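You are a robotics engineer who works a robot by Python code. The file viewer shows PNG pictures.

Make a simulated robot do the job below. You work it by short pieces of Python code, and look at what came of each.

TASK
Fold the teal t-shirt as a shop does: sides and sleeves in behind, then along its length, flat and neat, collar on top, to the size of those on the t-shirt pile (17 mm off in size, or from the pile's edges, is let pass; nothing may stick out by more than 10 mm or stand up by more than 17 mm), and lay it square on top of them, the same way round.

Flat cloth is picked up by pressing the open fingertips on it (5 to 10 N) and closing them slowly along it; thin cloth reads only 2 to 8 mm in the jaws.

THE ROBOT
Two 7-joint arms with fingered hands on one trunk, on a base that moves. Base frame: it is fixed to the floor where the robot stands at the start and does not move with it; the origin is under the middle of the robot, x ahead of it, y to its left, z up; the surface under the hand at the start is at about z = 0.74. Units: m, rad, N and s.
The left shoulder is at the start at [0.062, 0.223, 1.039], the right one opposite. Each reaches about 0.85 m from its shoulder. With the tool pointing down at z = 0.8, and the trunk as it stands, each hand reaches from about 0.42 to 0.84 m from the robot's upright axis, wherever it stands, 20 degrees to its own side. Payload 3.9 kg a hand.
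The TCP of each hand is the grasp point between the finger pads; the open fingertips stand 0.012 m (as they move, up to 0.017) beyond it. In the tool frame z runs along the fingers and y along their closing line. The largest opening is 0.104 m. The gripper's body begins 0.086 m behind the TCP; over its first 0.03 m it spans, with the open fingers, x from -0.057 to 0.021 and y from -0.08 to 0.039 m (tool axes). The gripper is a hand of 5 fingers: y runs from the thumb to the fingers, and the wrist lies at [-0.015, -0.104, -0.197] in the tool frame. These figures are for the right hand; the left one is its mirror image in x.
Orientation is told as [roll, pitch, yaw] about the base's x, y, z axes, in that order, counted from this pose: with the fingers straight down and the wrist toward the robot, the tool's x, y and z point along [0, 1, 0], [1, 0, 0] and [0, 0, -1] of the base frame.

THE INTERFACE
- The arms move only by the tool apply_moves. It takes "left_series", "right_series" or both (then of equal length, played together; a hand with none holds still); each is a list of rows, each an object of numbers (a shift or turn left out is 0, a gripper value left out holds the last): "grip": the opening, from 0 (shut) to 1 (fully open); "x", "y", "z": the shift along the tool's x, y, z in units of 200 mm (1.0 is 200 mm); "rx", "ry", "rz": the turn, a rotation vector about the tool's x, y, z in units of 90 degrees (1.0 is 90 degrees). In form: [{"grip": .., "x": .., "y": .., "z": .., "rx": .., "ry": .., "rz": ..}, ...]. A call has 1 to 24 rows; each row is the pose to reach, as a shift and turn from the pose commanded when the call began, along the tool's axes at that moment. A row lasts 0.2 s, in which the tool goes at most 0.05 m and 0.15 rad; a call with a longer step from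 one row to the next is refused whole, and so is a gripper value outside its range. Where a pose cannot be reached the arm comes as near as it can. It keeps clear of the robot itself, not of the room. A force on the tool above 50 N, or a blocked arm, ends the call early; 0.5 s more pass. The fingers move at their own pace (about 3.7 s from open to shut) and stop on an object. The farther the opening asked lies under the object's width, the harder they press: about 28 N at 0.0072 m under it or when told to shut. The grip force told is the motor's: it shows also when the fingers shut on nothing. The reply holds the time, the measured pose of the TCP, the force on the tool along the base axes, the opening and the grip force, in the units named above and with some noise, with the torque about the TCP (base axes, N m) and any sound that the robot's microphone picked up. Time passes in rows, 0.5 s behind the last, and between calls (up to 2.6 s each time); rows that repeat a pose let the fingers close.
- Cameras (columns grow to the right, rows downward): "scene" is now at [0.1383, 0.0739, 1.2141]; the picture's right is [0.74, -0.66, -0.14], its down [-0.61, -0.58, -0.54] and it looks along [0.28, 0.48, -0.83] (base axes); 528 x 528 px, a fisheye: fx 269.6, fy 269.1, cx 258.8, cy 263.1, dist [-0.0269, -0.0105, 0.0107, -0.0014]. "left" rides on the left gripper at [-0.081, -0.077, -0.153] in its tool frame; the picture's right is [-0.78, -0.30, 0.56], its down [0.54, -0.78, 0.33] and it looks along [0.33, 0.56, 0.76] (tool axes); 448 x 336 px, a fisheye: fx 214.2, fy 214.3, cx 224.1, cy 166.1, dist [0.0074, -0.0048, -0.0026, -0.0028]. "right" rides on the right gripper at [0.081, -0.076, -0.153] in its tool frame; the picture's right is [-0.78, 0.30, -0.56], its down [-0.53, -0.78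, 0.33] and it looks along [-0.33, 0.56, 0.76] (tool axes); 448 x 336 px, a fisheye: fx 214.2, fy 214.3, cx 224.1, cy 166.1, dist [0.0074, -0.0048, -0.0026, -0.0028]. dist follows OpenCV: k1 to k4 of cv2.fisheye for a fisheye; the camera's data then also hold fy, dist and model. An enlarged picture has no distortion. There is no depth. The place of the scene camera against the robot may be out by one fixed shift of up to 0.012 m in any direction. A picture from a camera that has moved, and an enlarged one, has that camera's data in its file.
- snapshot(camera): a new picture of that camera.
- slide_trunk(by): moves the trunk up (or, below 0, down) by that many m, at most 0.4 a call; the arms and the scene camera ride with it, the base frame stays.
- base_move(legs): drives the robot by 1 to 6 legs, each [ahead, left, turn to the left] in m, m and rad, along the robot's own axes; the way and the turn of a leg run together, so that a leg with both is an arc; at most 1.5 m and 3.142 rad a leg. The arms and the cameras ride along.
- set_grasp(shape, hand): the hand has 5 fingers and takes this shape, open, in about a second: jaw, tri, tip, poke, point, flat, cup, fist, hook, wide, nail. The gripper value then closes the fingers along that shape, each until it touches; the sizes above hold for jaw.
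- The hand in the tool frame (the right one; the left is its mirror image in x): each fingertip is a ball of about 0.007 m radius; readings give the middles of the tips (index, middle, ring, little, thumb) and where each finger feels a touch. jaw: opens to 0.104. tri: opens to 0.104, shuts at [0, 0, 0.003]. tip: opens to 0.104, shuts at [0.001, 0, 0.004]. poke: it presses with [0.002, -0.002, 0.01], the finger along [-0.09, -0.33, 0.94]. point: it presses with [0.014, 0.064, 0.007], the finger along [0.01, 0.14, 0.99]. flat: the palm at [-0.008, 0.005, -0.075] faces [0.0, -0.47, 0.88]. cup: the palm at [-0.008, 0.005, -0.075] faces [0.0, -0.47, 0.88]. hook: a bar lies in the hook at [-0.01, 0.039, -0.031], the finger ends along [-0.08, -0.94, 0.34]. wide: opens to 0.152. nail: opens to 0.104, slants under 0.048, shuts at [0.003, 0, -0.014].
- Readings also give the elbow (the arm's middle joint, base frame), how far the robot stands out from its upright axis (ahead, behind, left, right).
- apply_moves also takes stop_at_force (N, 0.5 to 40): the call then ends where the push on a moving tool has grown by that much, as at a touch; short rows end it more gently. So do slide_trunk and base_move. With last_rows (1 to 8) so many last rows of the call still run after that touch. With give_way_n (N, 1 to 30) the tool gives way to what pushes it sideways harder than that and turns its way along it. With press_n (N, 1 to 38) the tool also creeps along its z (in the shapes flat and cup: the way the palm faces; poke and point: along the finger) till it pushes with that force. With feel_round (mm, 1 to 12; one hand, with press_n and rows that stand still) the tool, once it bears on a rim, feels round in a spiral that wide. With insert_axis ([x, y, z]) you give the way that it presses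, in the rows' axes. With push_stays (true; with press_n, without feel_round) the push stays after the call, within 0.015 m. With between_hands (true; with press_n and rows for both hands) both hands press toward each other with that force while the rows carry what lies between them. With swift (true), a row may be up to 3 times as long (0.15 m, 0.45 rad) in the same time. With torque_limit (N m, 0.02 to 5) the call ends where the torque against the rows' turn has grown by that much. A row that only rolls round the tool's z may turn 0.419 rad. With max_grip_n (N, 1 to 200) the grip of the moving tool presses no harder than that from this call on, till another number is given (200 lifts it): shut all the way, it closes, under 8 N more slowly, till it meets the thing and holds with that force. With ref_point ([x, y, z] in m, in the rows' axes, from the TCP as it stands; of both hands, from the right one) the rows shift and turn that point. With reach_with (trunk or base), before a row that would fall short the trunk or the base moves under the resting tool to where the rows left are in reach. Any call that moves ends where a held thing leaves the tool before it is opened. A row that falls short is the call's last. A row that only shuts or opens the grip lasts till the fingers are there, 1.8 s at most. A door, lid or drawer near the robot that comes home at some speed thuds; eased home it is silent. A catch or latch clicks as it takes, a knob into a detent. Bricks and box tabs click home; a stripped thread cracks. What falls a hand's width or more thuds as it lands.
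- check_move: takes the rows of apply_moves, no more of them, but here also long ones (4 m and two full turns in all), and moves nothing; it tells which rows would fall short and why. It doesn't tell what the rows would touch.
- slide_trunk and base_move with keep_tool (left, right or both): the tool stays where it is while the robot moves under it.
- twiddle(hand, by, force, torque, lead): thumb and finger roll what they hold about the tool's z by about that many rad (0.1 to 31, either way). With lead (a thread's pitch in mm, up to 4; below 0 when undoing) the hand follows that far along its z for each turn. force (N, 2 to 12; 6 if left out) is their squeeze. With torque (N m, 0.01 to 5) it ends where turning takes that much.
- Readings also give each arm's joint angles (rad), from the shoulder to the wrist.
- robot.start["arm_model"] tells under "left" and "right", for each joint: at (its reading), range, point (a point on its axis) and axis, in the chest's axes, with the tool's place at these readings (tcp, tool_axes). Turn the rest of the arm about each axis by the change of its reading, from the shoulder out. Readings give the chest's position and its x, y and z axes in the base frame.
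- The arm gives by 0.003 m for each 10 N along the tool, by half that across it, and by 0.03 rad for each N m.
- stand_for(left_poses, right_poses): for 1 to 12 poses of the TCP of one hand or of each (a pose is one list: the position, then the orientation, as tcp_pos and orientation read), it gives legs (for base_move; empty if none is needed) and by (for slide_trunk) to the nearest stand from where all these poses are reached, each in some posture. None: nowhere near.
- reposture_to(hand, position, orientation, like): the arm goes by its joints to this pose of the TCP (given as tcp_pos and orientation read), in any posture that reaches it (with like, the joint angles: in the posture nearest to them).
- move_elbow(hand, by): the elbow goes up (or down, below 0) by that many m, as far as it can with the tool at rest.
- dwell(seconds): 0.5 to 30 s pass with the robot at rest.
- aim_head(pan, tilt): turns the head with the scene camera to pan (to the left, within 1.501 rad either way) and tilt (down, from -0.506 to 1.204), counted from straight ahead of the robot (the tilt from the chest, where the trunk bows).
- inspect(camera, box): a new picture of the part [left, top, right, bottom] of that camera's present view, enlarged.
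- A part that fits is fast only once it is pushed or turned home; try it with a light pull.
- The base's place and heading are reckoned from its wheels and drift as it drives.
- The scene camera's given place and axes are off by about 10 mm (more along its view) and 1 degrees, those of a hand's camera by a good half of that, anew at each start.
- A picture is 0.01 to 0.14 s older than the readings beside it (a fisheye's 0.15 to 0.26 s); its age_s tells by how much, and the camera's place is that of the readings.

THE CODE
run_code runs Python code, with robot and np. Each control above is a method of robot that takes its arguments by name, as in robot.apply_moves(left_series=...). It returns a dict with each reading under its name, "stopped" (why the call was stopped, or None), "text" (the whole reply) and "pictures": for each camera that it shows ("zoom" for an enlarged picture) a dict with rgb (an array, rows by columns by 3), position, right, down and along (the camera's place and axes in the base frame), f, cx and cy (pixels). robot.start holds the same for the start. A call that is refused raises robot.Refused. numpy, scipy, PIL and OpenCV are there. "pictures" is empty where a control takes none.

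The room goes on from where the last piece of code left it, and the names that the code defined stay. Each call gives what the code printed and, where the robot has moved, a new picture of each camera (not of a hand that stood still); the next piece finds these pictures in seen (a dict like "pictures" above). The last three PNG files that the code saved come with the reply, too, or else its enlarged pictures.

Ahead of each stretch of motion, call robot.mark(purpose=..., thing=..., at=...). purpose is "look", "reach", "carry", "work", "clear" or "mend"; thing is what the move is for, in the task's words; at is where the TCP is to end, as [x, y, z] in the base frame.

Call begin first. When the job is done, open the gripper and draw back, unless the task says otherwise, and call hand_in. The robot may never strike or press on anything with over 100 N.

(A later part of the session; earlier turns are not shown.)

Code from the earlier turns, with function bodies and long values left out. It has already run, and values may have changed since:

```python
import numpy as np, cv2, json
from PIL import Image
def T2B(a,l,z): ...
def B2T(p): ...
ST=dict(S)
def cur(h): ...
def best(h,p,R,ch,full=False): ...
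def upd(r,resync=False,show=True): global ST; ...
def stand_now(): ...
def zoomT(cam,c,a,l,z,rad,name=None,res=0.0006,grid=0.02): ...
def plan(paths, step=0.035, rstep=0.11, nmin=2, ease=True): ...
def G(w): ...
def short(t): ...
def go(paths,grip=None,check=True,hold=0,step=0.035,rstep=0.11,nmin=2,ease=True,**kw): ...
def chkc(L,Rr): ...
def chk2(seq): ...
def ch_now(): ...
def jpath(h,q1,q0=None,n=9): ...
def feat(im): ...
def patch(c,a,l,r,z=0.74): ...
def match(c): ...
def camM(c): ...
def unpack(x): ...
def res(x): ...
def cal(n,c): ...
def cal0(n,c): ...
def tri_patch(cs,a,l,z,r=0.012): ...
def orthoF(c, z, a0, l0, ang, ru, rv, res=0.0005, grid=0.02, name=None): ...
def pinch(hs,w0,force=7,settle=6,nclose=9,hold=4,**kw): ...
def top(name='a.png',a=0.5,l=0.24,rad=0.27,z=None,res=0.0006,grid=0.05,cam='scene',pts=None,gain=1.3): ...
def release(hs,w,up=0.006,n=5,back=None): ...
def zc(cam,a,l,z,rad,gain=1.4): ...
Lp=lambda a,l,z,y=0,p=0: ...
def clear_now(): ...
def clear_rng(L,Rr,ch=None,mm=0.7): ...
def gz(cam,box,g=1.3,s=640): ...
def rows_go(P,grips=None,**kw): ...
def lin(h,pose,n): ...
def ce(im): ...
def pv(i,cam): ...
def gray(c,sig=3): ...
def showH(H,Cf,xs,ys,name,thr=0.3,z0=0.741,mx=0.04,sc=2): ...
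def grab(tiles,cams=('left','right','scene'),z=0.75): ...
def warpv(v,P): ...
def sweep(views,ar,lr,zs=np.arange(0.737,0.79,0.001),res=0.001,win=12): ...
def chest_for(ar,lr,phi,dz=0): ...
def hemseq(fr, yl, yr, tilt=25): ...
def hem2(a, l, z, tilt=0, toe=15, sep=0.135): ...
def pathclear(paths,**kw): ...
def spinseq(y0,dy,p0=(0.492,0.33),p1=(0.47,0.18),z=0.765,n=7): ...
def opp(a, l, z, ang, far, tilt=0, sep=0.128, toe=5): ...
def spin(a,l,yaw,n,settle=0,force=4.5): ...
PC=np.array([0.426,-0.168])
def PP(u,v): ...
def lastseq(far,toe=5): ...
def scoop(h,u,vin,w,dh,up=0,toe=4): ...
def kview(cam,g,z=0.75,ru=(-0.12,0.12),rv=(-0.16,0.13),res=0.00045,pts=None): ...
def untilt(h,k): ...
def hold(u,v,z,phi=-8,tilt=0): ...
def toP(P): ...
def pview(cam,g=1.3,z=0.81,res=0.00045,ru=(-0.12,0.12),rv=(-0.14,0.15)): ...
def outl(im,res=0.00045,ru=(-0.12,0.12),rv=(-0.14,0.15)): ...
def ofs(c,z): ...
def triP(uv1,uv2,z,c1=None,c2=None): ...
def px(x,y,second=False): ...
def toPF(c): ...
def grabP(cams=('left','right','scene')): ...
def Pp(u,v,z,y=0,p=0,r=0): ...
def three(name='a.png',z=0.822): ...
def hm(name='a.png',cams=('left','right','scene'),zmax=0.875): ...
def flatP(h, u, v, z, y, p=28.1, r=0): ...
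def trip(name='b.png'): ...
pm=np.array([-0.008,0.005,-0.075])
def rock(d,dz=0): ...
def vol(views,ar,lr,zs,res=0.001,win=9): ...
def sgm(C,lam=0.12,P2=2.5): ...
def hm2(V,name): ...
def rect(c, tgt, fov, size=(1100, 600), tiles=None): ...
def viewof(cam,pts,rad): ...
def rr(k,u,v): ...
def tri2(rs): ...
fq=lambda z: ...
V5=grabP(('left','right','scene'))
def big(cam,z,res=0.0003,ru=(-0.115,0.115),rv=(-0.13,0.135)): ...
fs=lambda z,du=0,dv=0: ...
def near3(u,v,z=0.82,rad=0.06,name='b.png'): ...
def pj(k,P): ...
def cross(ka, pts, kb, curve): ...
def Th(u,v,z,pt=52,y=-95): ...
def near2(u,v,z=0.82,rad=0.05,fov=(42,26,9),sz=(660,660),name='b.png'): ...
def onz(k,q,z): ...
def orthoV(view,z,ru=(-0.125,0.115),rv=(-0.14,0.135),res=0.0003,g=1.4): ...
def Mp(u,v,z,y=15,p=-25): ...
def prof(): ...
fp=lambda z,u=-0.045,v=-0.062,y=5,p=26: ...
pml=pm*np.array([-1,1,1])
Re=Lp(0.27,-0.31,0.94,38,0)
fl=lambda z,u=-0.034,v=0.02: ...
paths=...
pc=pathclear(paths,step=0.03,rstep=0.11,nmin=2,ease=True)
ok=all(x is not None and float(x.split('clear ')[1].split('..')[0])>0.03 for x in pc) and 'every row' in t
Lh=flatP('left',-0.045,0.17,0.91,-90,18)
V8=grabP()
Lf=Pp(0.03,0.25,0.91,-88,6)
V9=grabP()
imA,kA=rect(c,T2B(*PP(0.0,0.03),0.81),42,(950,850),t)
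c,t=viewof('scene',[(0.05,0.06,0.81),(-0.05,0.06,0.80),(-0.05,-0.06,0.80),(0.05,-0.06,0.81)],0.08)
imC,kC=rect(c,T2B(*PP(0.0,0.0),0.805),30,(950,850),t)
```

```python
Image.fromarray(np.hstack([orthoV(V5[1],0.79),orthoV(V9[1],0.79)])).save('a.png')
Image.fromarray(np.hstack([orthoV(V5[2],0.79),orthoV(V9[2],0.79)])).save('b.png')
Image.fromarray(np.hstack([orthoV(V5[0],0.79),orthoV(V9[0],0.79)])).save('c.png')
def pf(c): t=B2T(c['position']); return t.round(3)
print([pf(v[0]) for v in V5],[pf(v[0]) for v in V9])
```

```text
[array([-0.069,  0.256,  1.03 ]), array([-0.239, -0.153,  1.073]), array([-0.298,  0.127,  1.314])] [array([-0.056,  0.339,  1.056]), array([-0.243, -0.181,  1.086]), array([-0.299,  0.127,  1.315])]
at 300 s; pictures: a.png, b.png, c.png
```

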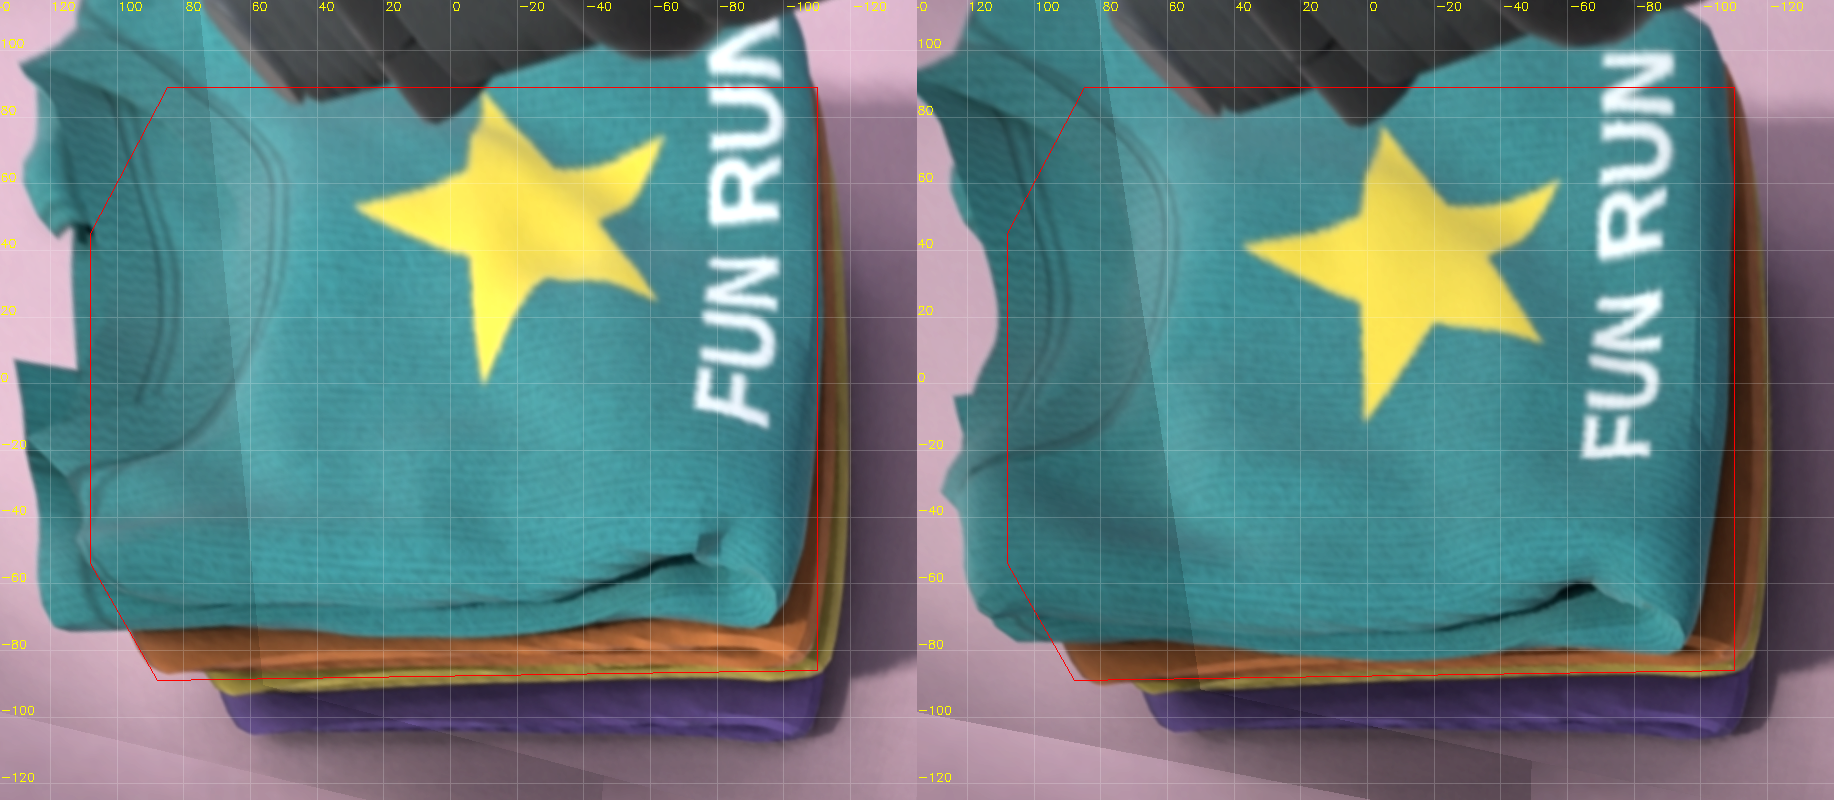

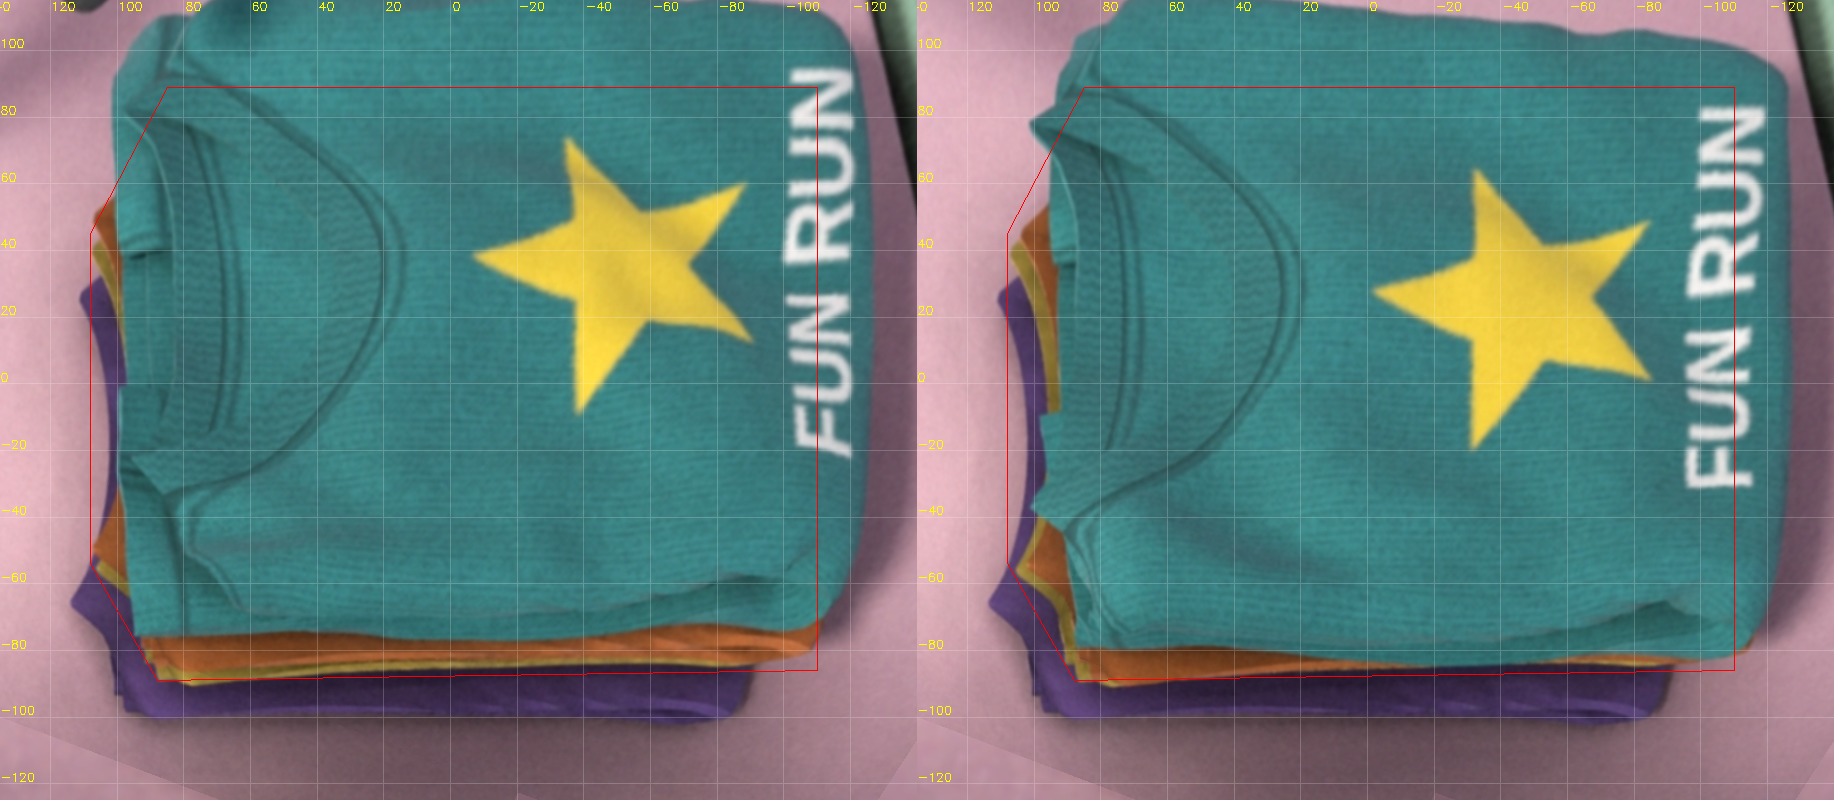

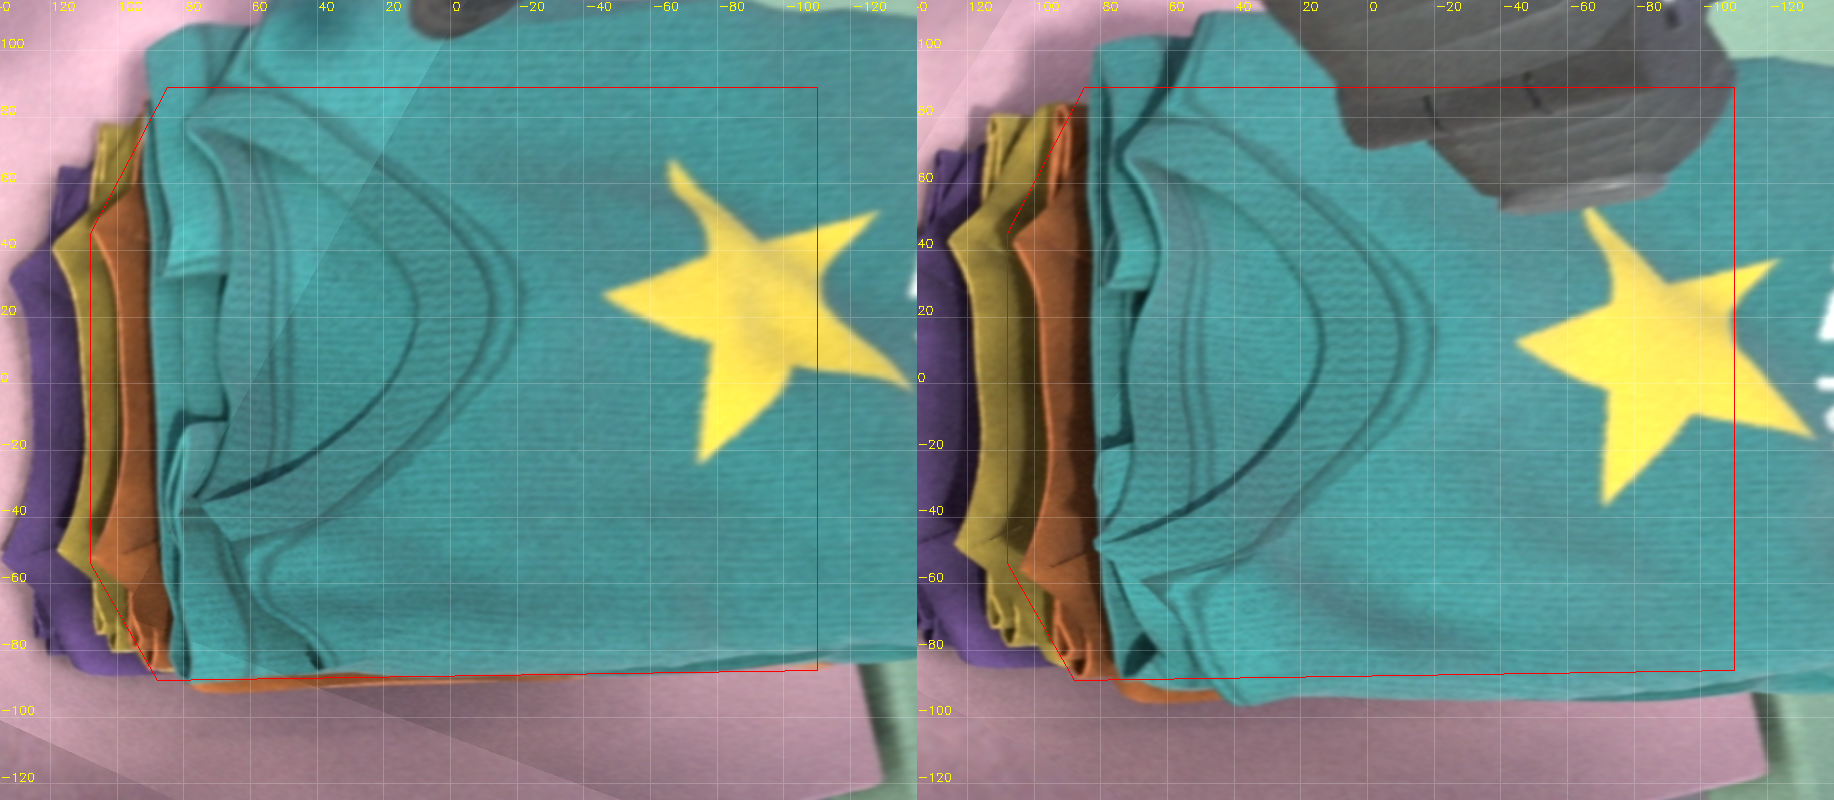

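```python
K=near2(0.08,0.085,z=0.81,rad=0.04,fov=(12,14,7),sz=(660,660))
```

```text
at 300 s; pictures: b.png
```

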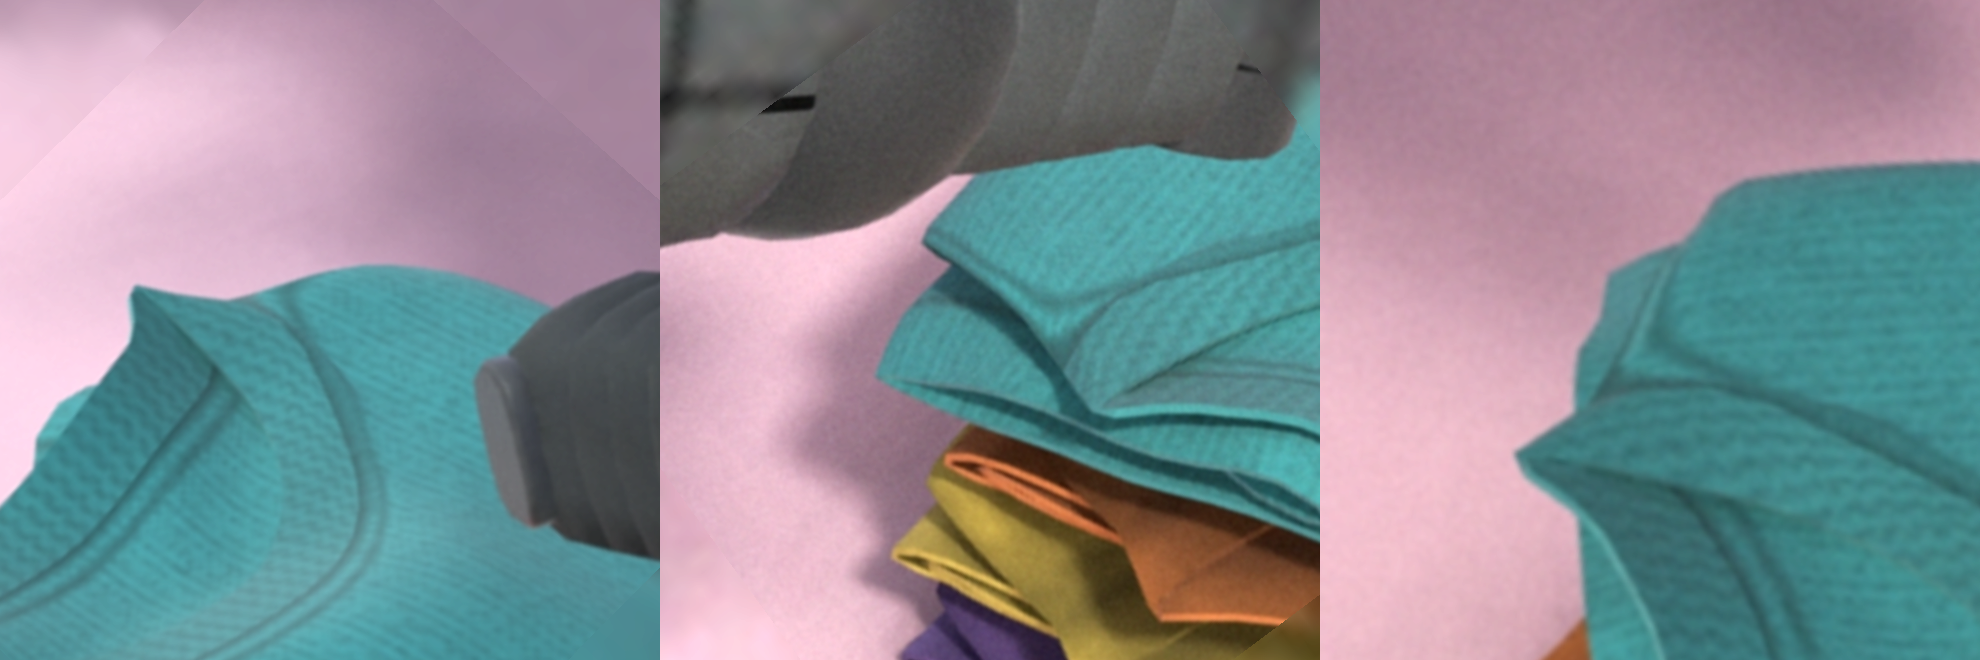

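```python
hc=tri2([rr(K[1],218,377),rr(K[2],287,276)]); sc=tri2([rr(K[1],264,241),rr(K[2],400,198)]); cp=tri2([rr(K[1],440,415),rr(K[2],195,456),rr(K[0],135,287)])
print(hc,sc,cp)
cross(K[1],[(264,241),(290,264),(330,292),(365,322),(400,368)],K[2],[(195,456),(255,415),(295,365),(325,300),(365,245),(392,205),(425,180)])
cross(K[1],[(218,377),(270,384),(330,402),(400,427),(470,450)],K[2],[(365,245),(325,255),(287,276),(280,320),(258,355),(254,410),(258,520),(268,650)])
a,b,c=sc[0][:2],cp[0][:2],hc[0][:2]; d=(b-a)/np.linalg.norm(b-a); print(abs(d[0]*(c-a)[1]-d[1]*(c-a)[0]))
```

```text
(array([0.0972, 0.0884, 0.7974]), [0.0008, 0.0008]) (array([0.0963, 0.0748, 0.8128]), [0.0001, 0.0001]) (array([0.0545, 0.1038, 0.8219]), [0.0017, 0.0009, 0.0011])
(264, 241) [0.0962 0.0749 0.8128] 0.6
(290, 264) [0.0895 0.0794 0.8144] 0.4
(330, 292) [0.08  0.085 0.817] 0.7
(365, 322) [0.0724 0.089  0.8175] 1.3
(400, 368) [0.064  0.0949 0.8172] 1.0
(218, 377) [0.0965 0.0886 0.7971] 0.4
(270, 384) [0.0864 0.0912 0.802 ] 0.6
(330, 402) [0.075  0.0943 0.8058] 1.1
(400, 427) [0.0636 0.0954 0.807 ] 0.6
(470, 450) [0.0526 0.0963 0.8082] 1.0
0.011687134021175001
at 300 s; pictures: none, as the robot has not moved
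```

```python
Y=-110
J=Th(0.0935,0.075,0.8095,45,Y)
Wp=[Th(0.085,0.19,0.865,28,-100),Th(0.106,0.125,0.822,44,Y),Th(0.100,0.096,0.812,46,Y),J]
t=chkc(Wp+[Th(0.09,0.087,0.812,46,Y)],None); print(t, best('left',*J,ch_now()))
if 'every row' in t:
    robot.mark(purpose='reach',thing='teal t-shirt, far shoulder',at=J[0].tolist())
    r=robot.set_grasp(shape='tip',hand='left'); upd(r,show=False)
    r=go({'left':Wp[:3]},step=0.018,rstep=0.08,grip=G(0.018))
    print(ST['left_gripper_width'])
    if r is not None and abs(ST['left_gripper_width']-0.018)<0.004:
        r=go({'left':[J]},step=0.006)
    K=near2(0.085,0.078,z=0.812,rad=0.045,fov=(14,28,8))
    p,R=cur('left'); print([toP(p+R@np.array(ST['left_fingertips'][i])) for i in(0,4)])
    Image.fromarray(np.hstack([orthoV(V9[2],0.79),orthoV(grabP(('scene',))[0],0.79)])).save('a.png')
```

```text
every row is in reach 0.6615117827008563
rows 14
t 304.2 stopped None
  left [ 0.5393 -0.1044  0.8259] [   0.   -46.  -122.2] F [1.8, -0.2, -1.5] w 0.0176 g 0.1 q [ 0.98  0.46 -0.99  0.94  2.45 -1.29 -1.71] el [0.45 0.28 0.95]
  right [ 0.2701 -0.3104  0.9349] [ 0.1 -0.3 38. ] F [-0.7, 0.2, -0.4] w 0.096 g 0.0 q [ 1.3   1.37 -1.17  2.11  1.83 -1.07 -0.47] el [-0.1  -0.44  1.11]
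0.0176
rows 6
t 305.8 stopped None
  left [ 0.5283 -0.1233  0.824 ] [  -0.2  -44.8 -122.1] F [1.9, -0.2, -1.5] w 0.0176 g 0.1 q [ 0.98  0.43 -1.    0.96  2.42 -1.24 -1.68] el [0.45 0.27 0.95]
  right [ 0.27   -0.3104  0.9349] [ 0.1 -0.3 38. ] F [-1.0, 0.1, -0.5] w 0.096 g 0.0 q [ 1.3   1.37 -1.17  2.11  1.83 -1.07 -0.47] el [-0.1  -0.44  1.11]
[array([0.0856, 0.0527, 0.8323]), array([0.0934, 0.0741, 0.8099])]
at 306 s; pictures: scene, left, b.png, a.png
```

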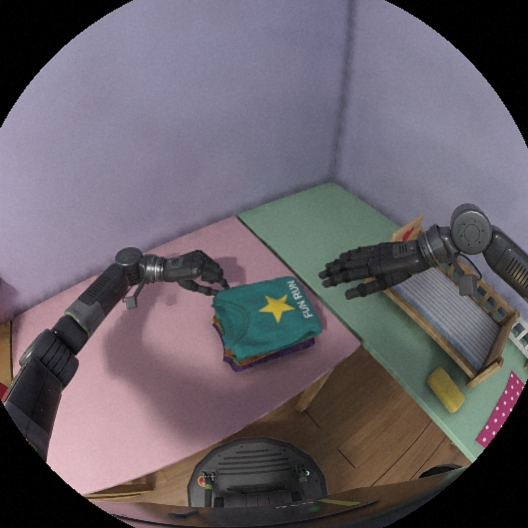

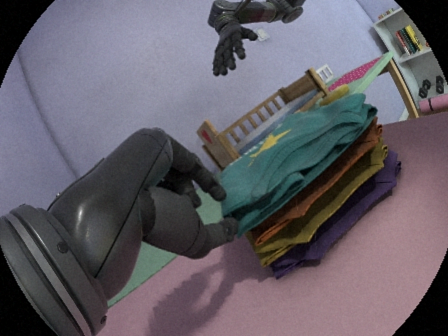

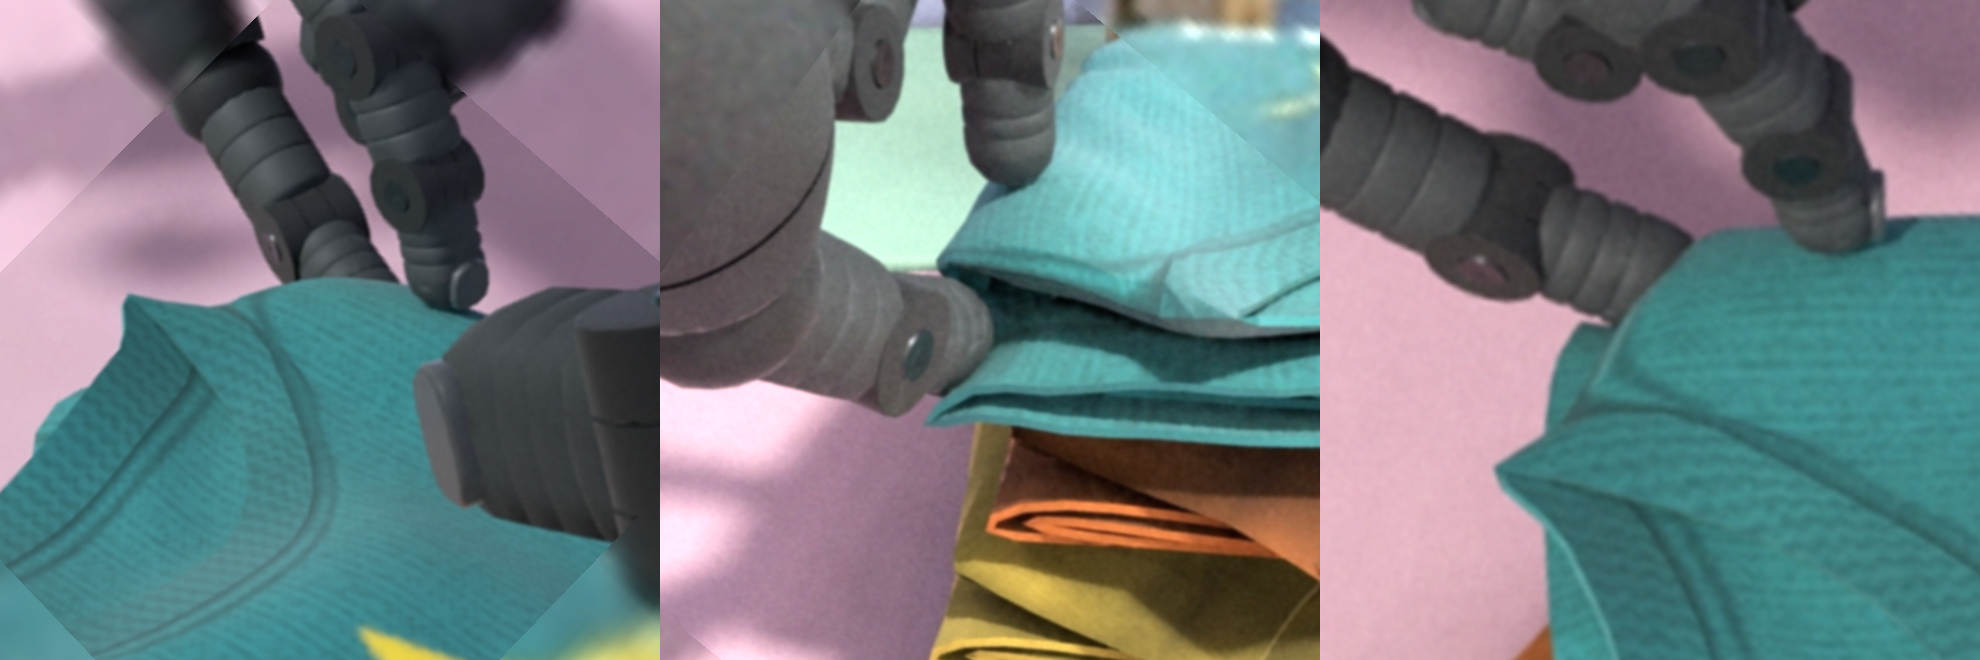

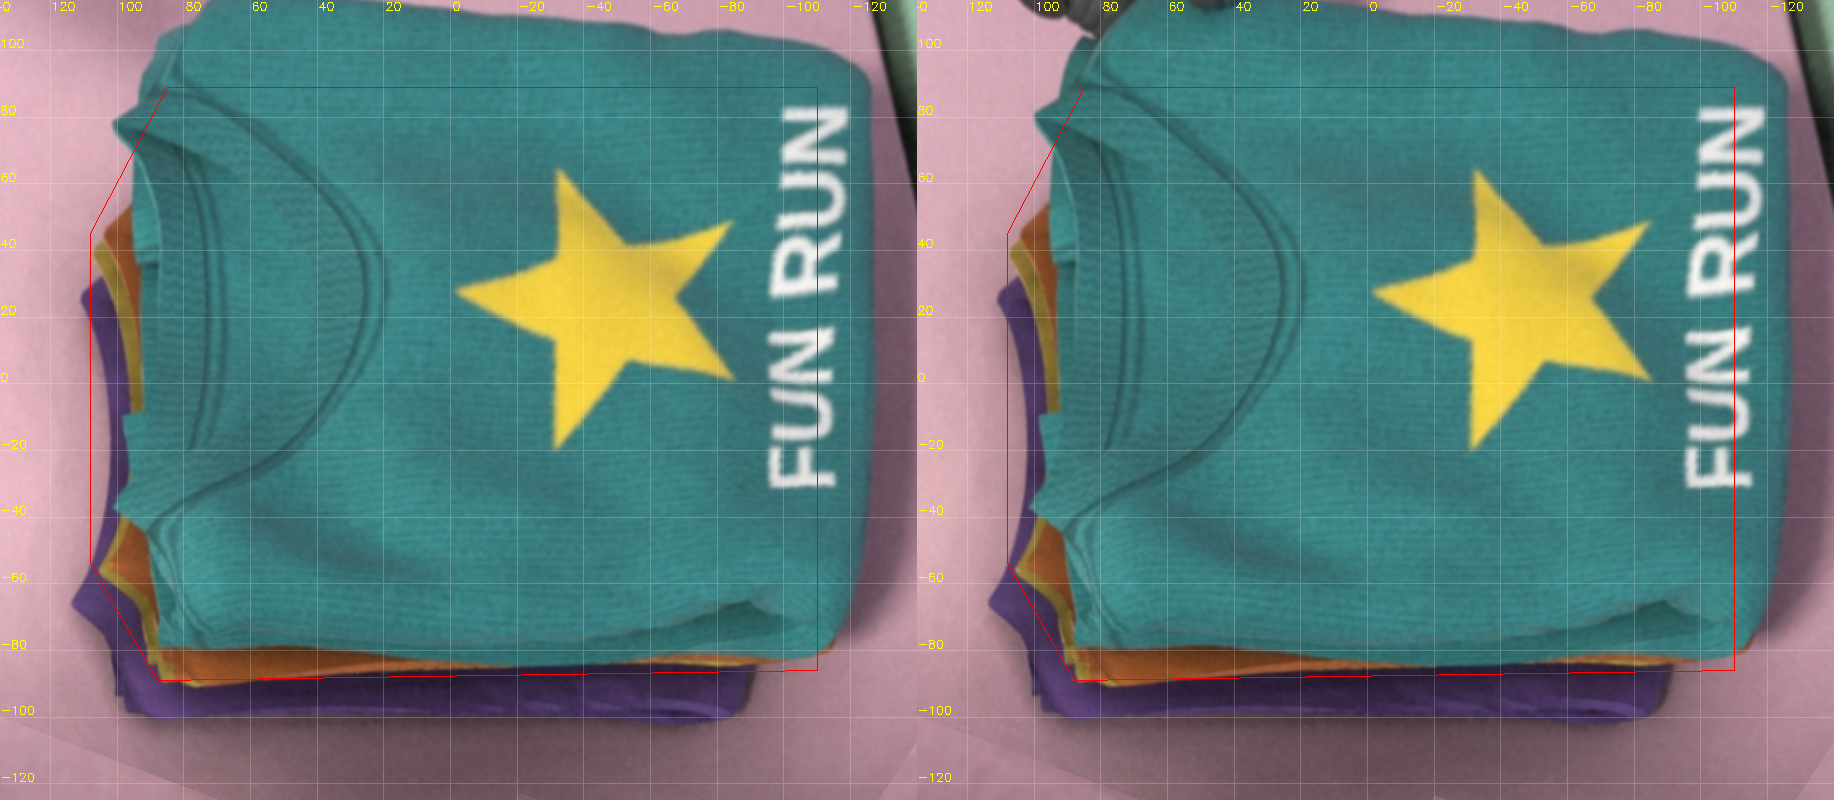

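```python
J2=Th(0.092,0.075,0.8105,45,Y); g0=G(0.018)
r=rows_go({'left':[J,J,J2,J2,J2]},{'left':[g0*0.66,g0*0.33,0,0,0]},max_grip_n=8)
J3=Th(0.091,0.089,0.8105,47,Y)
robot.mark(purpose='work',thing='teal t-shirt, draw the far shoulder over the hem',at=J3[0].tolist())
r=go({'left':[J3]},step=0.004)
K=near2(0.085,0.085,z=0.812,rad=0.045,fov=(14,28,8))
p,R=cur('left'); print([toP(p+R@np.array(ST['left_fingertips'][i])) for i in(0,4)])
Image.fromarray(np.hstack([orthoV(V9[2],0.815),orthoV(grabP(('scene',))[0],0.815)])).save('a.png')
```

```text
t 307.5 stopped None
  left [ 0.5274 -0.123   0.8248] [  -0.2  -44.8 -122.1] F [2.1, -0.3, -1.3] w 0.012 g 8.2 q [ 0.98  0.44 -1.    0.97  2.42 -1.23 -1.68] el [0.45 0.27 0.95]
  right [ 0.2701 -0.3104  0.9349] [ 0.1 -0.3 38. ] F [-1.0, 0.2, -0.7] w 0.096 g 0.1 q [ 1.3   1.37 -1.17  2.11  1.83 -1.07 -0.47] el [-0.1  -0.44  1.11]
rows 6
t 309.0 stopped None
  left [ 0.5291 -0.1086  0.8247] [ 1.000e-01 -4.700e+01 -1.223e+02] F [2.0, -0.4, -1.4] w 0.012 g 7.9 q [ 0.95  0.46 -0.96  0.98  2.44 -1.26 -1.7 ] el [0.45 0.28 0.94]
  right [ 0.2702 -0.3105  0.9348] [ 0.1 -0.3 38. ] F [-0.7, 0.2, -0.5] w 0.096 g 0.0 q [ 1.3   1.36 -1.17  2.11  1.83 -1.07 -0.47] el [-0.1  -0.44  1.11]
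[array([0.0854, 0.0753, 0.8282]), array([0.0889, 0.0858, 0.8169])]
at 309 s; pictures: scene, left, b.png, a.png
```

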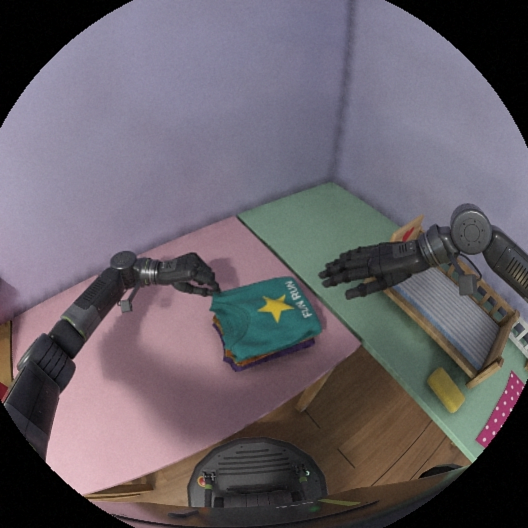

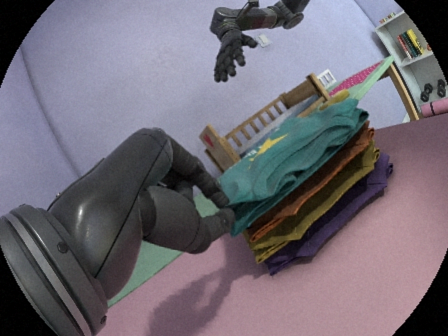

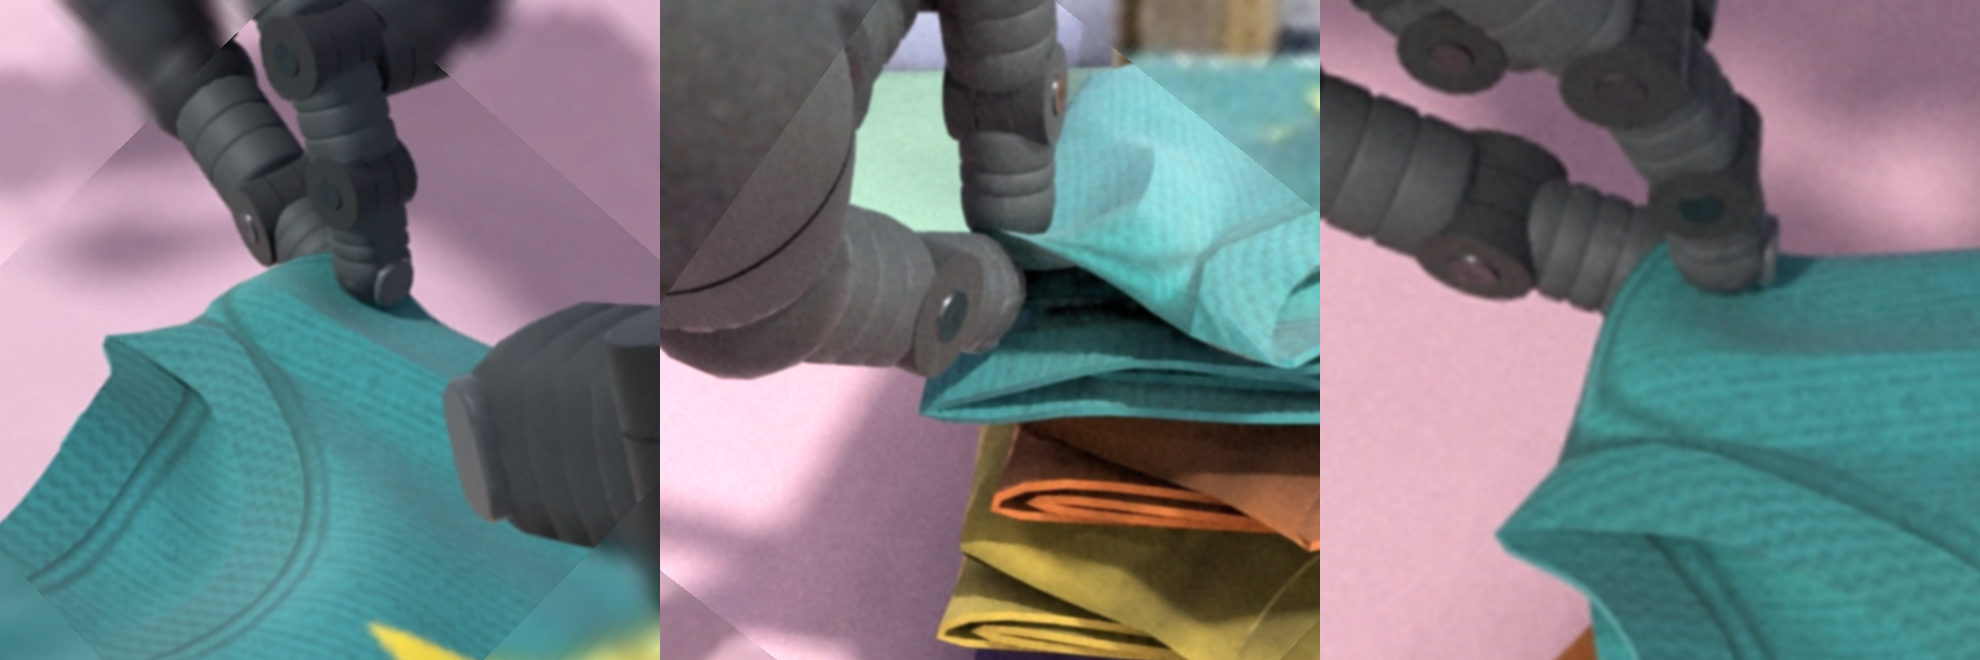

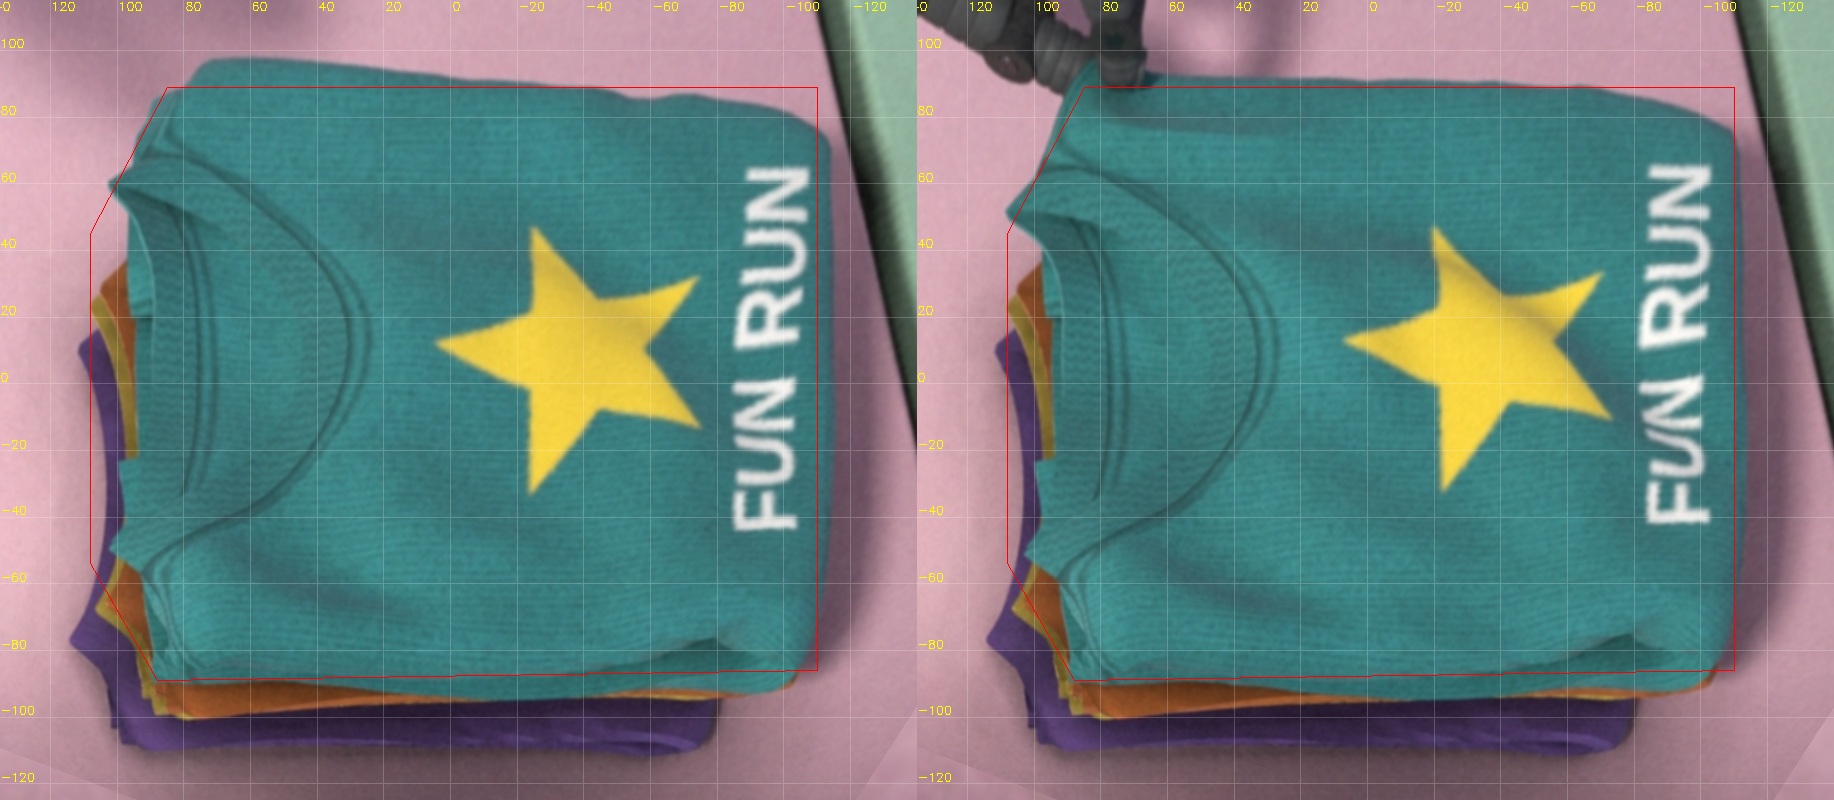

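```python
A_=Th(0.092,0.090,0.8105,47,Y); Le=Pp(0.06,0.21,0.90,-90,12)
robot.mark(purpose='clear',thing='teal t-shirt, far shoulder',at=Le[0].tolist())
r=rows_go({'left':[J3,A_,A_]},{'left':[G(0.016),G(0.018),G(0.018)]})
r=go({'left':[Th(0.100,0.112,0.814,46,Y),Th(0.098,0.15,0.835,38,-102),Le]},step=0.022,rstep=0.09,grip=G(0.03))
V10=grabP(); H10,c10=hm2(V10,'c.png')
Image.fromarray(np.hstack([orthoV(V10[2],0.815),orthoV(V10[0],0.815)])).save('a.png')
K=near2(0.08,0.085,z=0.81,rad=0.04,fov=(12,16,7),sz=(660,660))
```

```text
t 310.3 stopped None
  left [ 0.5299 -0.1076  0.8247] [ 1.000e-01 -4.700e+01 -1.223e+02] F [1.9, -0.4, -1.5] w 0.0176 g 0.0 q [ 0.95  0.46 -0.96  0.97  2.44 -1.27 -1.7 ] el [0.45 0.28 0.94]
  right [ 0.2702 -0.3105  0.9349] [ 0.1 -0.3 38. ] F [-1.0, 0.1, -0.6] w 0.096 g 0.1 q [ 1.3   1.36 -1.17  2.11  1.83 -1.07 -0.47] el [-0.1  -0.44  1.11]
rows 11
t 313.0 stopped None
  left [0.5297 0.0256 0.9001] [ 1.000e-01 -1.220e+01 -1.021e+02] F [0.6, 0.0, -0.8] w 0.0288 g 0.0 q [ 1.25  1.05 -1.23  1.84  1.91 -0.9  -0.74] el [0.45 0.44 1.06]
  right [ 0.2701 -0.3098  0.9352] [ 0.1 -0.3 38. ] F [-1.0, 0.4, -0.6] w 0.096 g 0.0 q [ 1.31  1.37 -1.17  2.11  1.83 -1.07 -0.47] el [-0.1  -0.44  1.1 ]
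at 313 s; pictures: scene, left, c.png, a.png, b.png
```

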